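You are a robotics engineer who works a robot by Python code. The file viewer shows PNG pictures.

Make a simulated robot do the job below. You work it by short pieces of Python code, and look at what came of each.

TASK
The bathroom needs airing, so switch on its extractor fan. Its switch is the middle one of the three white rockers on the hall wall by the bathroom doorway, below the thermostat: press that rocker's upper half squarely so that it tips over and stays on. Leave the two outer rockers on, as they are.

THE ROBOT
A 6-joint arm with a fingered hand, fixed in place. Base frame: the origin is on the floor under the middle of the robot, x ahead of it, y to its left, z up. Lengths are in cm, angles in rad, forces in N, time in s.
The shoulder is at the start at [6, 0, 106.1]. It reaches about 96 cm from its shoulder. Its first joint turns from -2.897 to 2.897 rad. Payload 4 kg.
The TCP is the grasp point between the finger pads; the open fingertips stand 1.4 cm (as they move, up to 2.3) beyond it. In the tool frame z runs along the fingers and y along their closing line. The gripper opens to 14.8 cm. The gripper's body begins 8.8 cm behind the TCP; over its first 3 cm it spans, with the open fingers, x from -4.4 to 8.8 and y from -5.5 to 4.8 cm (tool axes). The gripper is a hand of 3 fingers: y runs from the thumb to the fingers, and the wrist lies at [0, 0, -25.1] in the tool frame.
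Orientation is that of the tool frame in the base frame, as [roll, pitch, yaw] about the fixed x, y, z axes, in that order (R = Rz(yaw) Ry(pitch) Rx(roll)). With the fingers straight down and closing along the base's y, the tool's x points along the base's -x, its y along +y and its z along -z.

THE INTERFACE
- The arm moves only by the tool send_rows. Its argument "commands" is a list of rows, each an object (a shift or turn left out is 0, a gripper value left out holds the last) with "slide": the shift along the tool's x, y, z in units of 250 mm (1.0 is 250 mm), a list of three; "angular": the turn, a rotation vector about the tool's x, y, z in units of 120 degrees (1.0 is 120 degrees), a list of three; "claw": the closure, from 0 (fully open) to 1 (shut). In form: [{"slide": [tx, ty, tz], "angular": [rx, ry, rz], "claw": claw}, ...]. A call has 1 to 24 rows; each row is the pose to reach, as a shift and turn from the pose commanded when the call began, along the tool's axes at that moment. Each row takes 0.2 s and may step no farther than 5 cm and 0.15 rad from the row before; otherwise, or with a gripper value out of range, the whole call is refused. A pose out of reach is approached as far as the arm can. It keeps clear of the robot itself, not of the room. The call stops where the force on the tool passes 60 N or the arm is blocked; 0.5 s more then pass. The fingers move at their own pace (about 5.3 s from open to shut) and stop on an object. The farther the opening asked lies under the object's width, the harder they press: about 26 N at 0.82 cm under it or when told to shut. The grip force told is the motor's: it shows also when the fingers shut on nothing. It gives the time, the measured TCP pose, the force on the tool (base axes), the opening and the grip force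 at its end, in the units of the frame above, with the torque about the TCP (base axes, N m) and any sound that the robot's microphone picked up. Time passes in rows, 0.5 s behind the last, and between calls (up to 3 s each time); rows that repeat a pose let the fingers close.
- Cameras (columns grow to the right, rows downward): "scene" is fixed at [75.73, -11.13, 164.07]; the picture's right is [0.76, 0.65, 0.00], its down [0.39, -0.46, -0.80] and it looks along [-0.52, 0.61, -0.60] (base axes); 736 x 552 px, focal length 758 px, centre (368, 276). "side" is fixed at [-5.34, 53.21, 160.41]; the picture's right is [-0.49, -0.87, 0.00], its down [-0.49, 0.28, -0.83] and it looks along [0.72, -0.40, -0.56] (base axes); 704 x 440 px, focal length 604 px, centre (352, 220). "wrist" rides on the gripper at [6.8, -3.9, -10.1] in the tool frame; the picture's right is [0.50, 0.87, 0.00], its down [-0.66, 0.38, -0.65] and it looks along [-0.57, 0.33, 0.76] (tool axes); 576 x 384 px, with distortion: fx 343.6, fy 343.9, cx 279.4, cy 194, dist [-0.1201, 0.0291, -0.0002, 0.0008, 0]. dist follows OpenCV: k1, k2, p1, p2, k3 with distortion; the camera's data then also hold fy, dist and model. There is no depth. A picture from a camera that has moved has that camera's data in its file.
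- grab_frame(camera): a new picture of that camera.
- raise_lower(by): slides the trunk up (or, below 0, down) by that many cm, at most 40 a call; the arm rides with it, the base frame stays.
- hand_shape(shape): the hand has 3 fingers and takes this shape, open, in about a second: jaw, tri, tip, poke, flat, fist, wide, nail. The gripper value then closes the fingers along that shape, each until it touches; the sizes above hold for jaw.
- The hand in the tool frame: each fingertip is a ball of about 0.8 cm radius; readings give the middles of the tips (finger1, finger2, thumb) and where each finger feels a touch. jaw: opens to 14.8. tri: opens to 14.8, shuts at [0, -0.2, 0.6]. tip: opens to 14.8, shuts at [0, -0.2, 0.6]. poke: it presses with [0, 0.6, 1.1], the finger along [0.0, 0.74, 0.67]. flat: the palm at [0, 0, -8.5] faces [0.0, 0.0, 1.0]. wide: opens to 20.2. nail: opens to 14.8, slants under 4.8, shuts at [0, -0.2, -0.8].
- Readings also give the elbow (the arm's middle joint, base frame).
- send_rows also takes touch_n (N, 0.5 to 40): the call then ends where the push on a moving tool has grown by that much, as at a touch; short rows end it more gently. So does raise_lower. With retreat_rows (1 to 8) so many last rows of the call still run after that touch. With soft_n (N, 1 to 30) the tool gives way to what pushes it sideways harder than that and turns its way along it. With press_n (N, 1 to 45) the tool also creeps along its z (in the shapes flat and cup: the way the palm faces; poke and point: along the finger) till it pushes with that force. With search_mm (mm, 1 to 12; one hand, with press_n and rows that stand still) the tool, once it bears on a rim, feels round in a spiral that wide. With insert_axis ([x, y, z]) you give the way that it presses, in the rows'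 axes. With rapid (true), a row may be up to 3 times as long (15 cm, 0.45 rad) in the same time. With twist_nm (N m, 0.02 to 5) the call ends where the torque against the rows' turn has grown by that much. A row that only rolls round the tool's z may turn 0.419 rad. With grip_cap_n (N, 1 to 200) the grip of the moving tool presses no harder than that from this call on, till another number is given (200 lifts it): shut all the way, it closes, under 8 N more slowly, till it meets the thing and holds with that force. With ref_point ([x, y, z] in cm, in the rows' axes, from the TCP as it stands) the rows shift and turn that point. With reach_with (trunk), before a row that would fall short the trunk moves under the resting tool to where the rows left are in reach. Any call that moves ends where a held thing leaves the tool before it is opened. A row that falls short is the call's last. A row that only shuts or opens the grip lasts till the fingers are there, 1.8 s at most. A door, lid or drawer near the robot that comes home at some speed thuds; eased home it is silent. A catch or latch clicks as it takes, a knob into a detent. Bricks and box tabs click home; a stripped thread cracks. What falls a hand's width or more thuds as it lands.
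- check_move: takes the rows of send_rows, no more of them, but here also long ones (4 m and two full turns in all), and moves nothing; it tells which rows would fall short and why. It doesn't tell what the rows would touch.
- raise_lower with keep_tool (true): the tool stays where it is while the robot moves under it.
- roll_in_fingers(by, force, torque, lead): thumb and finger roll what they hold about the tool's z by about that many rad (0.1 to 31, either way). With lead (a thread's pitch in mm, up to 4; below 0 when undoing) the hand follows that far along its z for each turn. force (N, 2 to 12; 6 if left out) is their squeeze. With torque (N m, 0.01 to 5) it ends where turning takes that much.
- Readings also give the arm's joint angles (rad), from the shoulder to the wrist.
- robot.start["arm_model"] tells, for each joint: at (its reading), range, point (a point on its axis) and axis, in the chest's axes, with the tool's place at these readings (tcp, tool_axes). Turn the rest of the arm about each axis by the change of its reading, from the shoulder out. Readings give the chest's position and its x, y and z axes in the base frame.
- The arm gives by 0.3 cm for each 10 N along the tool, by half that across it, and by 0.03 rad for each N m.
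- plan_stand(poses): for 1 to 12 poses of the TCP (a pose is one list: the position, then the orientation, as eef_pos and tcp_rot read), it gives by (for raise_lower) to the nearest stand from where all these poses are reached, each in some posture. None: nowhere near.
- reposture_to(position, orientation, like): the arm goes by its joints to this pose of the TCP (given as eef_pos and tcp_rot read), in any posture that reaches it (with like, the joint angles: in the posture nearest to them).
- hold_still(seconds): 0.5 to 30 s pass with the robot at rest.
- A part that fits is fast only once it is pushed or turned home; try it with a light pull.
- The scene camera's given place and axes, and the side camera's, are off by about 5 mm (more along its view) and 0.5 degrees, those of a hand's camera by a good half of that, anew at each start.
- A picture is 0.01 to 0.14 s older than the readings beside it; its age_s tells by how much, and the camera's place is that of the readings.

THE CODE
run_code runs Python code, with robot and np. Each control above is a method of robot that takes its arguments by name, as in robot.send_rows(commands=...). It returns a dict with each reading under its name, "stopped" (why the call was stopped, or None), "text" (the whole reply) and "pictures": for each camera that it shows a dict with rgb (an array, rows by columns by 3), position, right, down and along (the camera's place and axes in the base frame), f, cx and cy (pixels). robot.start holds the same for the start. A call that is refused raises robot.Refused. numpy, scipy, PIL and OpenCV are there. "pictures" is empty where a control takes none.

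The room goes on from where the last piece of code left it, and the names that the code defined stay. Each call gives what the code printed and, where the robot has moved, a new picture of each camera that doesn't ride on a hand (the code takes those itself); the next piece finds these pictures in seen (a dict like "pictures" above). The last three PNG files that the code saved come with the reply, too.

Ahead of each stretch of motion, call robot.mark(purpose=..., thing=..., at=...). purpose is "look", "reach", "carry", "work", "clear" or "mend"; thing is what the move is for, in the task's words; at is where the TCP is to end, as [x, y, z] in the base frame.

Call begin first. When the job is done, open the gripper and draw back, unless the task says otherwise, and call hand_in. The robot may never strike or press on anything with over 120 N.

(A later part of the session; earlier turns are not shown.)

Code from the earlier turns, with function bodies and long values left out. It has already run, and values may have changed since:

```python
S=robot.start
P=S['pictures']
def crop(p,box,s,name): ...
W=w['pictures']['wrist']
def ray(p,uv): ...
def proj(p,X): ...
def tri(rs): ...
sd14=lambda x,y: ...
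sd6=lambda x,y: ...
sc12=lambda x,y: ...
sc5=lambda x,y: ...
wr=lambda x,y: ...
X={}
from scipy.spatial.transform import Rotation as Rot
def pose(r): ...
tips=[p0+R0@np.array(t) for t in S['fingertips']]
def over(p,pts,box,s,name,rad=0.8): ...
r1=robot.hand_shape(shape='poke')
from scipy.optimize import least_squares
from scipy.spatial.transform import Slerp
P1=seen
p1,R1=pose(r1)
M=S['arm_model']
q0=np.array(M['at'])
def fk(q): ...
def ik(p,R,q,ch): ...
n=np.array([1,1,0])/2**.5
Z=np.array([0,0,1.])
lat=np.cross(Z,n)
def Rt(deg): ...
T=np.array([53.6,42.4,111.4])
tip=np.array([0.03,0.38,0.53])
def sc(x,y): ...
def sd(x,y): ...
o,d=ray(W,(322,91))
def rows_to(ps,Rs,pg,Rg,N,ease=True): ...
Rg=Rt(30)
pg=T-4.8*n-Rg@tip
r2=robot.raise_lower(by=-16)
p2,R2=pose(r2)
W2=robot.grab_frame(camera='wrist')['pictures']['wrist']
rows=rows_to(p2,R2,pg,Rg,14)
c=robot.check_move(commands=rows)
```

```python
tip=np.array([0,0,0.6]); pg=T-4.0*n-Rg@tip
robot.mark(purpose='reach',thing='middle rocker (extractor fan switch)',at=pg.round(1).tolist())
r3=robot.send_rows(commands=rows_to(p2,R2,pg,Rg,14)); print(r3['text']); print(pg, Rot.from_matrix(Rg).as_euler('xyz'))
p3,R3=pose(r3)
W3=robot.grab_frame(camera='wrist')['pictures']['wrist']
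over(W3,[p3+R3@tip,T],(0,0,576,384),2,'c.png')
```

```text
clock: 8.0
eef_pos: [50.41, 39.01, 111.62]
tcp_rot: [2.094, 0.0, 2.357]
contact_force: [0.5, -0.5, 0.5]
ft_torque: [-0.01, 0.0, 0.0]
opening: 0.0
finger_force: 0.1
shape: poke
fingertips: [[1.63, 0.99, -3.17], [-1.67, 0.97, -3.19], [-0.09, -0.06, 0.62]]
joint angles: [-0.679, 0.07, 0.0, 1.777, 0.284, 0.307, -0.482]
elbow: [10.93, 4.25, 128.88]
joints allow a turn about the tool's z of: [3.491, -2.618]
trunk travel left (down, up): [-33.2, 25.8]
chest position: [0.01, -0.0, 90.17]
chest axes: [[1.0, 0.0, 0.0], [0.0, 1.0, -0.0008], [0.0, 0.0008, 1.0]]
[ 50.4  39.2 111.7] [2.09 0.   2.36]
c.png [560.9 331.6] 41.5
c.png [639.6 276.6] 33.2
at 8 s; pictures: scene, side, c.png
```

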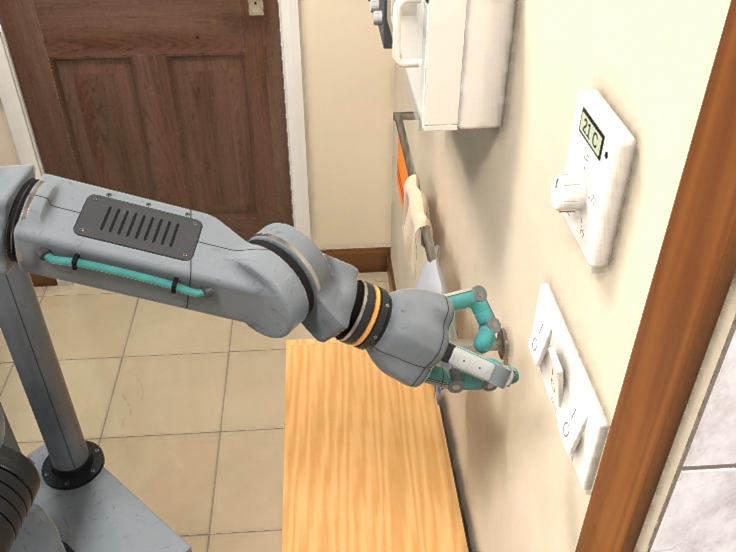

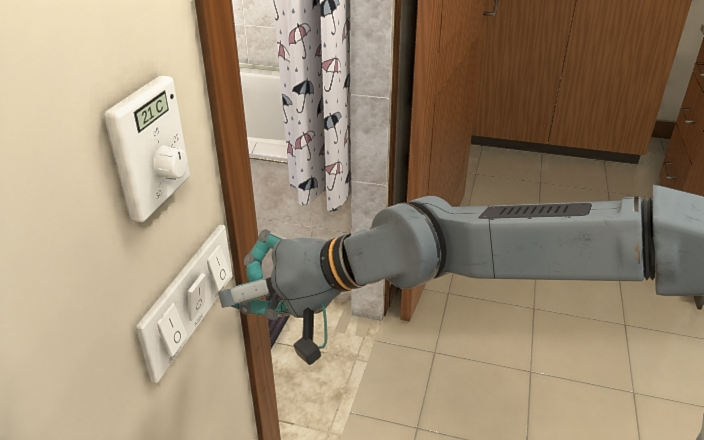

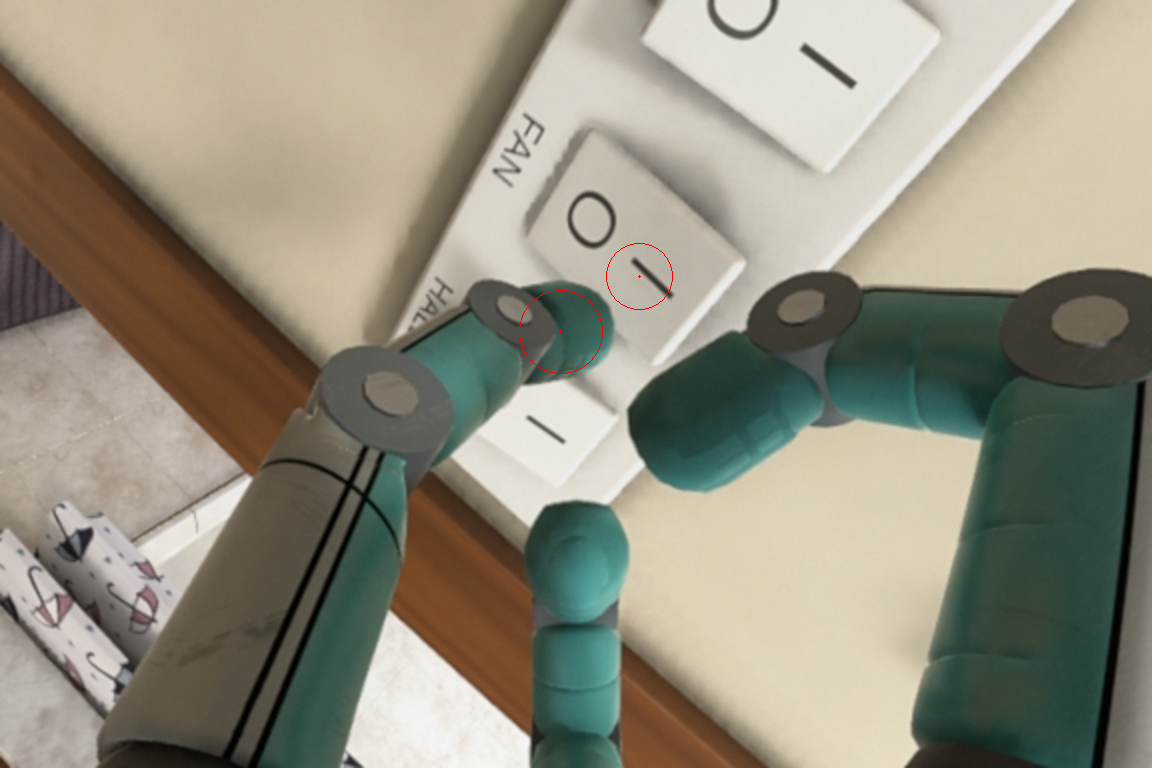

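```python
a14=lambda x,y:('side',P['side'],(175+x/14,260+y/14)); a6=lambda x,y:('side',P['side'],(120+x/6,210+y/6))
b12=lambda x,y:('scene',P['scene'],(535+x/12,335+y/12)); b5=lambda x,y:('scene',P['scene'],(500+x/5,270+y/5))
w0=lambda x,y:('wrist',W,(315+x/7,230+y/7)); w3=lambda x,y:('wrist',W3,(x/2,y/2))
O={'midTopH':[a14(428,208),b12(275,455),w0(553,455),w3(654,364)],
'midTopB':[a14(236,455),b12(155,160),w0(738,422),w3(744,260)],
'midI':[a14(343,437),b12(210,435),w0(632,383),w3(653,278)],
'midO':[a14(337,622),b12(215,600),w0(603,300),w3(591,219.5)],
'HI':[a6(587,308),b5(368,718),w0(318,456),w3(546,430)],
'HO':[a6(617,386),b5(331,797),w0(300,350)],
'BI':[a6(306,676),b5(205,293),w0(955,346),w3(829,66)],
'BO':[a6(344,764),b5(173,372),w0(918,240),w3(743,5)]}
known=[(tips[0],'scene',P['scene'],(60+541/5,230+157/5)),(tips[1],'scene',P['scene'],(60+1126/5,230+518/5)),(tips[2],'scene',P['scene'],(60+137/5,230+741/5)),
(tips[0],'side',P['side'],(400+767/7,140+700/7)),(tips[1],'side',P['side'],(400+170/7,140+241/7)),(tips[2],'side',P['side'],(400+1060/7,140+246/7)),
(tips[0],'wrist',W,(1015/2,139/2)),(tips[1],'wrist',W,(571/2,581/2)),(tips[2],'wrist',W,(132/2,142/2)),(p3+R3@tip,'wrist',W3,(566/2,331/2))]
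cams=['scene','side','wrist']; names=list(O)
def adj(p,v):
    B=np.c_[p['right'],p['down'],p['along']]; B2=B@Rot.from_rotvec(v[3:]).as_matrix()
    q=dict(p); q['position']=p['position']+B@v[:3]; q['right'],q['down'],q['along']=B2.T; return q
def res(x):
    V={c:x[6*i:6*i+6] for i,c in enumerate(cams)}; r=[]
    for c in cams:
        s=0.6 if c=='wrist' else 1; r+=list(V[c][:3]/(0.45*s))+list(V[c][3:]/(0.007*s))
    for j,k in enumerate(names):
        for c,p,uv in O[k]: r+=list((proj(adj(p,V[c]),x[18+3*j:21+3*j])-uv)/(1.5 if p is W3 else 0.7))
    for Xk,c,p,uv in known: r+=list((proj(adj(p,V[c]),Xk)-uv)/(3 if c=='wrist' else 1.8))
    return np.array(r)
sol=least_squares(res,np.r_[np.zeros(18),np.concatenate([X[k] for k in names])]); print(sol.cost, sol.x[:18].reshape(3,6)*[1,1,1,57,57,57])
Y={k:sol.x[18+3*j:21+3*j] for j,k in enumerate(names)}
for k in Y: print(k,Y[k], round(Y[k]@n,2), round(Y[k]@lat,2))
t3=p3+R3@tip; print('tip',t3,t3@n,t3@lat,'cmd',(pg+Rg@tip)@n,(pg+Rg@tip)@lat)
```

```text
9.670658043488972 [[-0.   -0.05  0.37  0.17 -0.1  -0.27]
 [-0.26 -0.07  0.24  0.23 -0.3   0.25]
 [-0.2  -0.05 -0.02 -0.21 -0.19  0.26]]
midTopH [ 54.82  41.11 112.82] 67.83 -9.69
midTopB [ 52.33  43.56 112.85] 67.8 -6.21
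midI [ 53.72  42.42 111.47] 67.98 -7.99
midO [ 53.93  42.72 109.34] 68.34 -7.93
HI [ 58.18  38.48 111.67] 68.35 -13.93
HO [ 57.91  38.23 109.52] 67.98 -13.91
BI [ 49.72  46.95 111.7 ] 68.36 -1.96
BO [ 49.45  46.66 109.54] 67.96 -1.98
tip [ 50.78  39.38 111.32] 63.74922193751552 -8.060598654953074 cmd 63.882250993908556 -7.9195959492893335
at 8 s; pictures: none, as the robot has not moved
```

```python
def tipat(d,z=111.78,l=-7.92): return d*n+l*lat+z*Z
path=[tipat(64.3,111.52),tipat(64.78,111.65),tipat(65.26,111.75),tipat(65.75),tipat(66.2),tipat(66.6),tipat(66.9)]+[tipat(d) for d in np.arange(67.1,68.06,0.15)]
rows=[{'slide':(Rg.T@(t-Rg@tip-pg)/25).tolist()} for t in path]
robot.mark(purpose='work',thing='upper half of the middle rocker (extractor fan switch)',at=(tipat(67.7)-Rg@tip).round(1).tolist())
r4=robot.send_rows(commands=rows,touch_n=8); print(r4['text'])
p4,R4=pose(r4); t4=p4+R4@np.array(r4['fingertips'][2]); print(t4,t4@n,t4@lat)
W4=robot.grab_frame(camera='wrist')['pictures']['wrist']; crop(W4,(0,0,576,384),2,'c.png')
crop(robot.grab_frame(camera='scene')['pictures']['scene'],(480,270,640,510),4,'a.png')
crop(robot.grab_frame(camera='side')['pictures']['side'],(120,210,270,395),5,'b.png')
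```

```text
clock: 11.8
eef_pos: [53.22, 41.73, 111.94]
tcp_rot: [2.094, -0.002, 2.357]
contact_force: [-2.7, -1.1, -0.6]
ft_torque: [0.0, 0.05, 0.03]
opening: 0.0
finger_force: 0.0
shape: poke
fingertips: [[1.63, 0.99, -3.17], [-1.67, 0.97, -3.19], [-0.09, -0.06, 0.62]]
touch: [-, -, [0.09, 0.05, 1.5]]
joint angles: [-0.688, 0.164, 0.0, 1.642, 0.206, 0.351, -0.417]
elbow: [13.55, 6.29, 128.17]
joints allow a turn about the tool's z of: [3.316, -2.618]
trunk travel left (down, up): [-33.3, 25.7]
chest position: [-0.01, -0.01, 90.17]
chest axes: [[1.0, 0.0, 0.0003], [0.0, 1.0, -0.0007], [-0.0003, 0.0007, 1.0]]
heard: click
stopped in row 14: the force on the tool changed by as much as was asked; the commanded pose now lies on the row's line, as far along as the tool got
[ 53.64  42.03 111.58] 67.64693934471985 -8.213524728103483
at 13 s; pictures: scene, side, c.png, a.png, b.png
```

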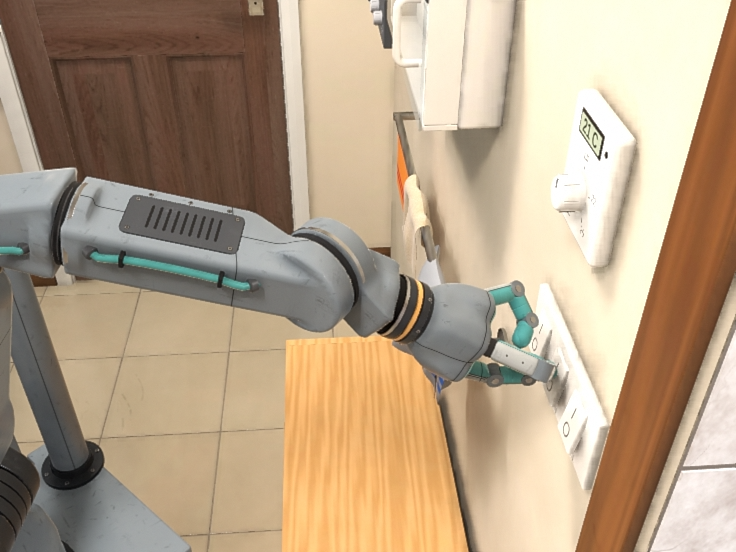

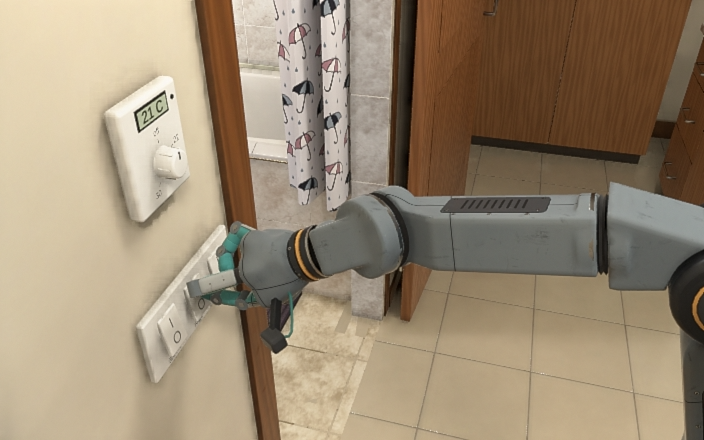

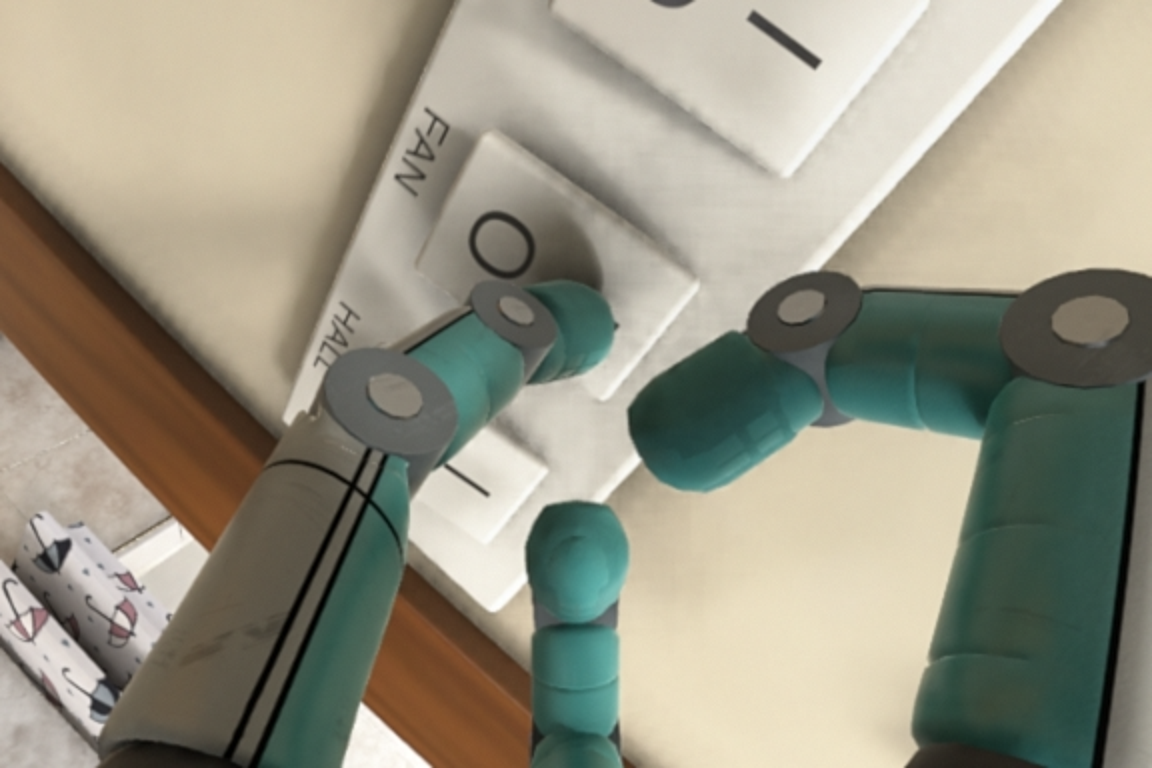

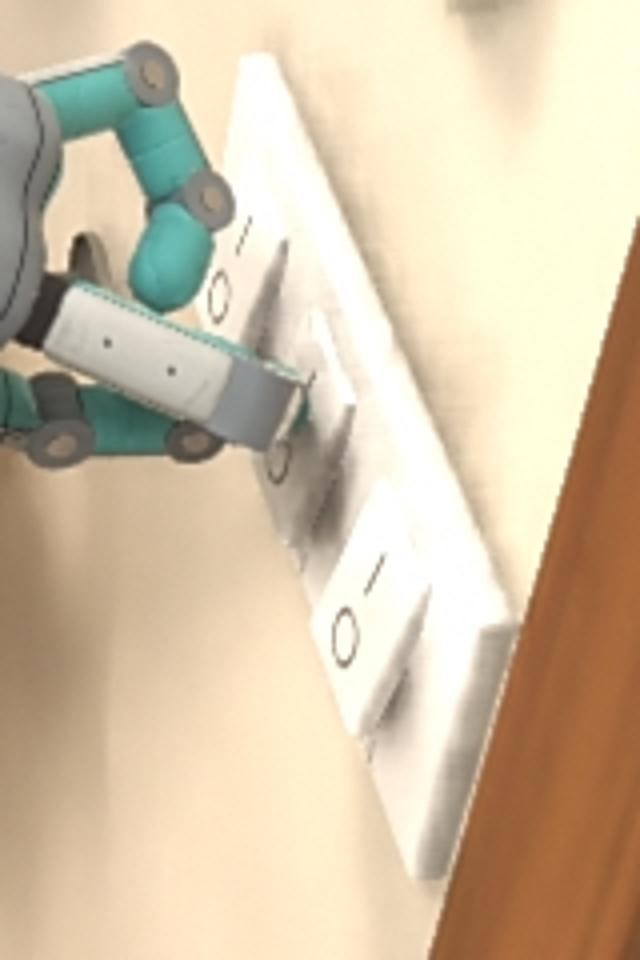

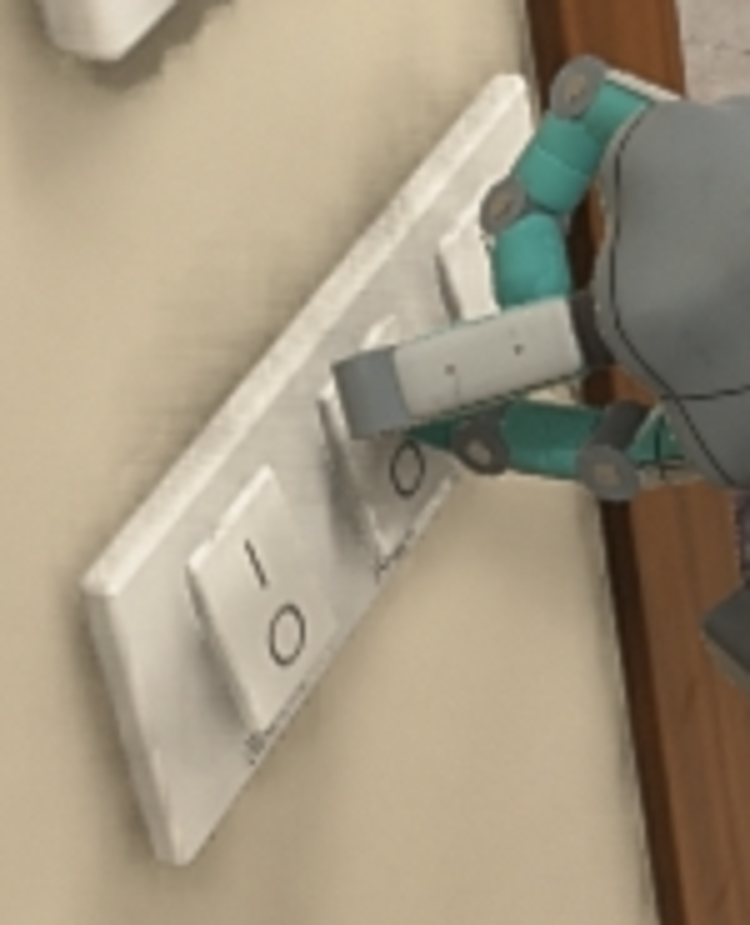

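```python
q=np.array(r4['joint angles']); ch=np.array(r4['chest position']); qs=[]
for d in np.linspace(0,14,8):
    q,c=ik(p4-d*n,R4,q,ch); qs.append(q); print(d,q)
qs=np.array(qs)
if np.abs(np.diff(qs,axis=0)).max()<0.25:
    pe=p4-14*n
    robot.mark(purpose='clear',thing='middle rocker (extractor fan switch)',at=pe.round(1).tolist())
    r5=robot.send_rows(commands=rows_to(p4,Rg,pe,Rg,7)); print(r5['text'])
    crop(robot.grab_frame(camera='wrist')['pictures']['wrist'],(0,0,576,384),2,'c.png')
    crop(robot.grab_frame(camera='scene')['pictures']['scene'],(500,270,640,510),4,'a.png')
    crop(robot.grab_frame(camera='side')['pictures']['side'],(120,210,250,395),5,'b.png')
```

```text
0.0 [-0.69  0.17 -0.    1.65  0.2   0.34 -0.41]
2.0 [-0.69  0.12  0.    1.71  0.23  0.33 -0.43]
4.0 [-0.68  0.07  0.    1.77  0.26  0.32 -0.46]
6.0 [-0.68  0.02 -0.    1.83  0.29  0.31 -0.49]
8.0 [-0.67 -0.03  0.    1.89  0.32  0.3  -0.52]
10.0 [-0.66 -0.08 -0.    1.94  0.35  0.31 -0.55]
12.0 [-0.65 -0.13 -0.    1.99  0.37  0.31 -0.58]
14.0 [-0.64 -0.18  0.    2.04  0.39  0.32 -0.6 ]
clock: 14.6
eef_pos: [43.46, 31.9, 111.91]
tcp_rot: [2.093, -0.001, 2.358]
contact_force: [-0.1, 0.1, 0.3]
ft_torque: [0.0, 0.03, 0.02]
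opening: 0.0
finger_force: 0.1
shape: poke
fingertips: [[1.63, 0.99, -3.17], [-1.67, 0.97, -3.19], [-0.09, -0.06, 0.62]]
joint angles: [-0.641, -0.185, 0.0, 2.033, 0.396, 0.323, -0.614]
elbow: [2.98, -2.34, 129.37]
joints allow a turn about the tool's z of: [3.665, -2.443]
trunk travel left (down, up): [-33.3, 25.7]
chest position: [-0.02, -0.02, 90.17]
chest axes: [[1.0, 0.0, 0.0003], [0.0, 1.0, -0.0006], [-0.0003, 0.0006, 1.0]]
at 15 s; pictures: scene, side, c.png, a.png, b.png
```

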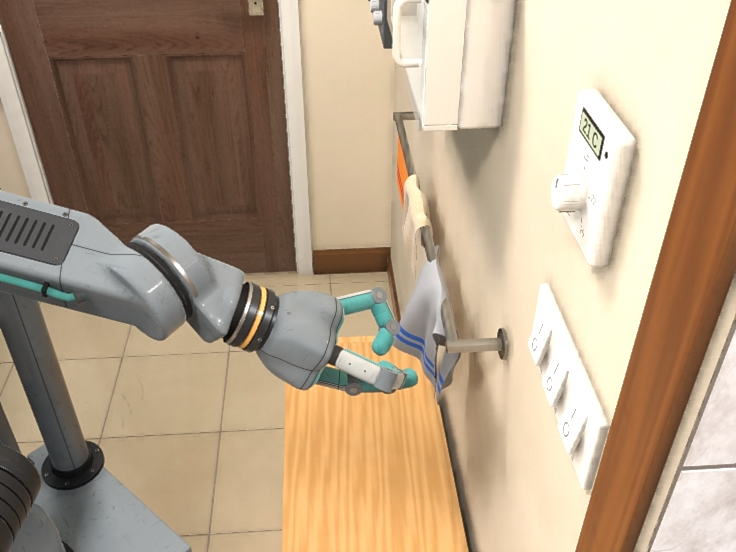

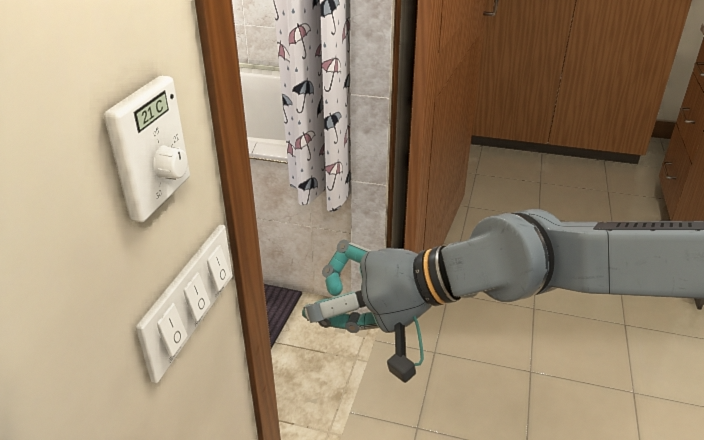

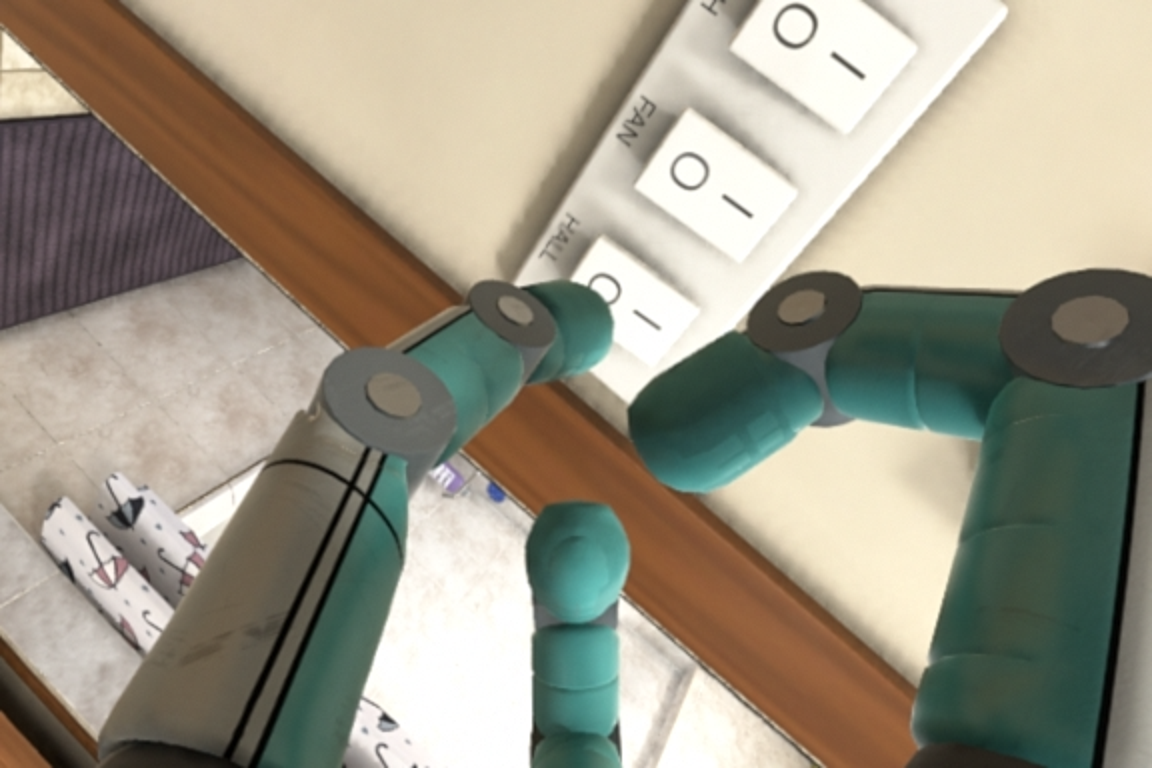

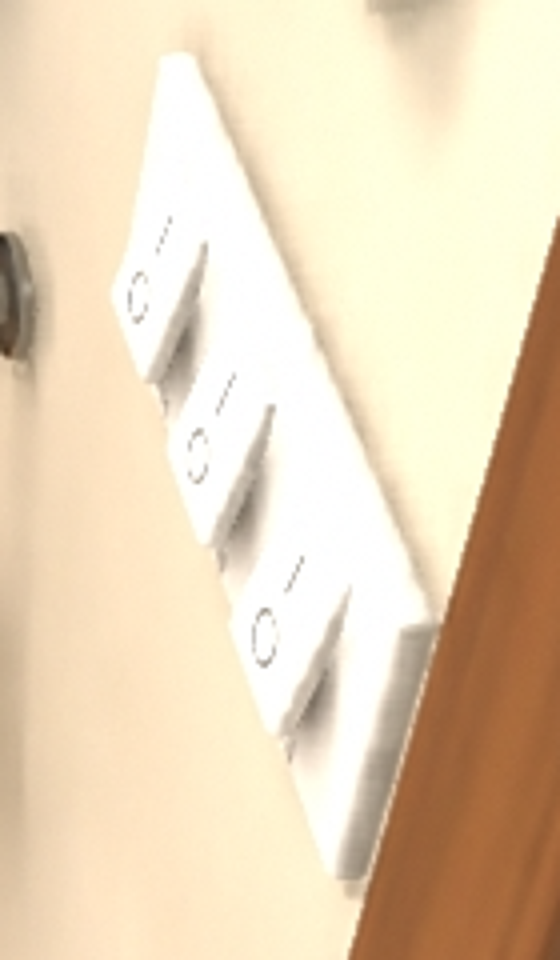

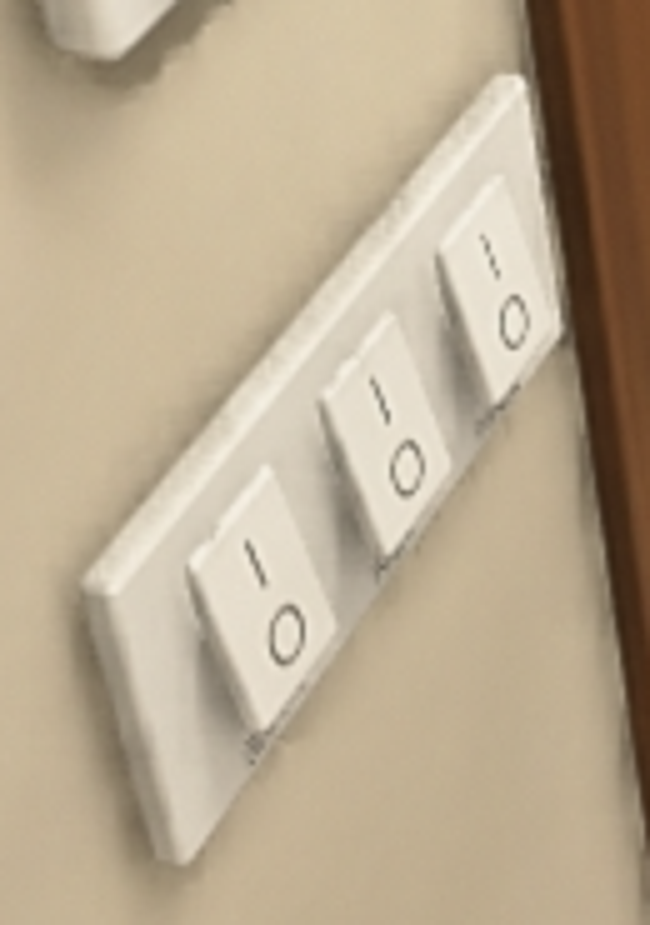

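```python
robot.mark(purpose='clear',thing='middle rocker (extractor fan switch)',at=r5['eef_pos'])
r6=robot.hand_shape(shape='jaw'); print(r6['text'])
```

```text
clock: 16.4
eef_pos: [43.48, 31.88, 111.93]
tcp_rot: [2.092, 0.001, 2.36]
contact_force: [-0.3, 0.0, -0.7]
ft_torque: [0.0, 0.01, 0.01]
opening: 14.6
finger_force: 0.1
shape: jaw
fingertips: [[6.86, 4.02, 0.72], [-6.93, 4.0, 0.59], [-0.05, -8.03, 0.7]]
joint angles: [-0.641, -0.185, 0.0, 2.032, 0.393, 0.325, -0.613]
elbow: [2.98, -2.34, 129.37]
trunk travel left (down, up): [-33.3, 25.7]
chest position: [-0.01, -0.02, 90.17]
chest axes: [[1.0, 0.0, 0.0003], [0.0, 1.0, -0.0006], [-0.0003, 0.0006, 1.0]]
at 16 s; pictures: scene, side
```

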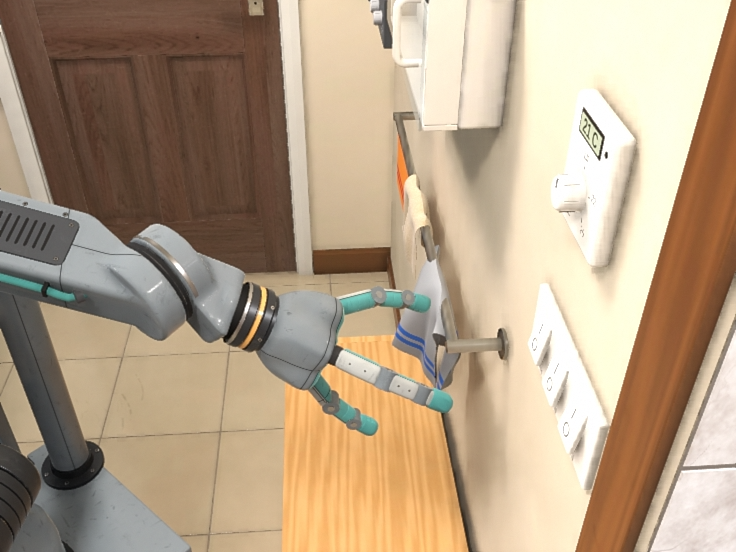

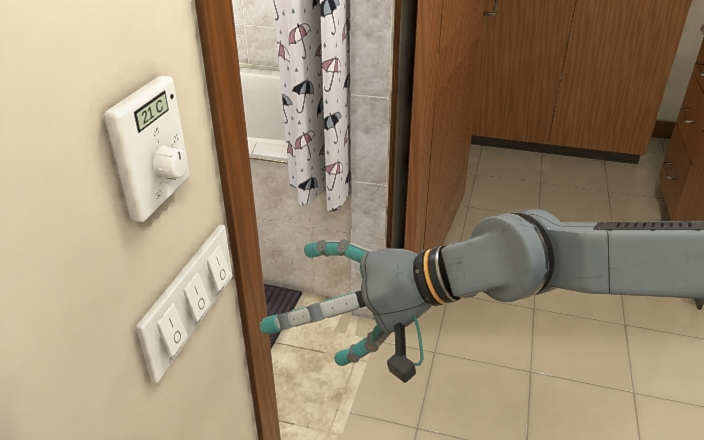

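Request:
hand_in()

```text
Handed in.
```

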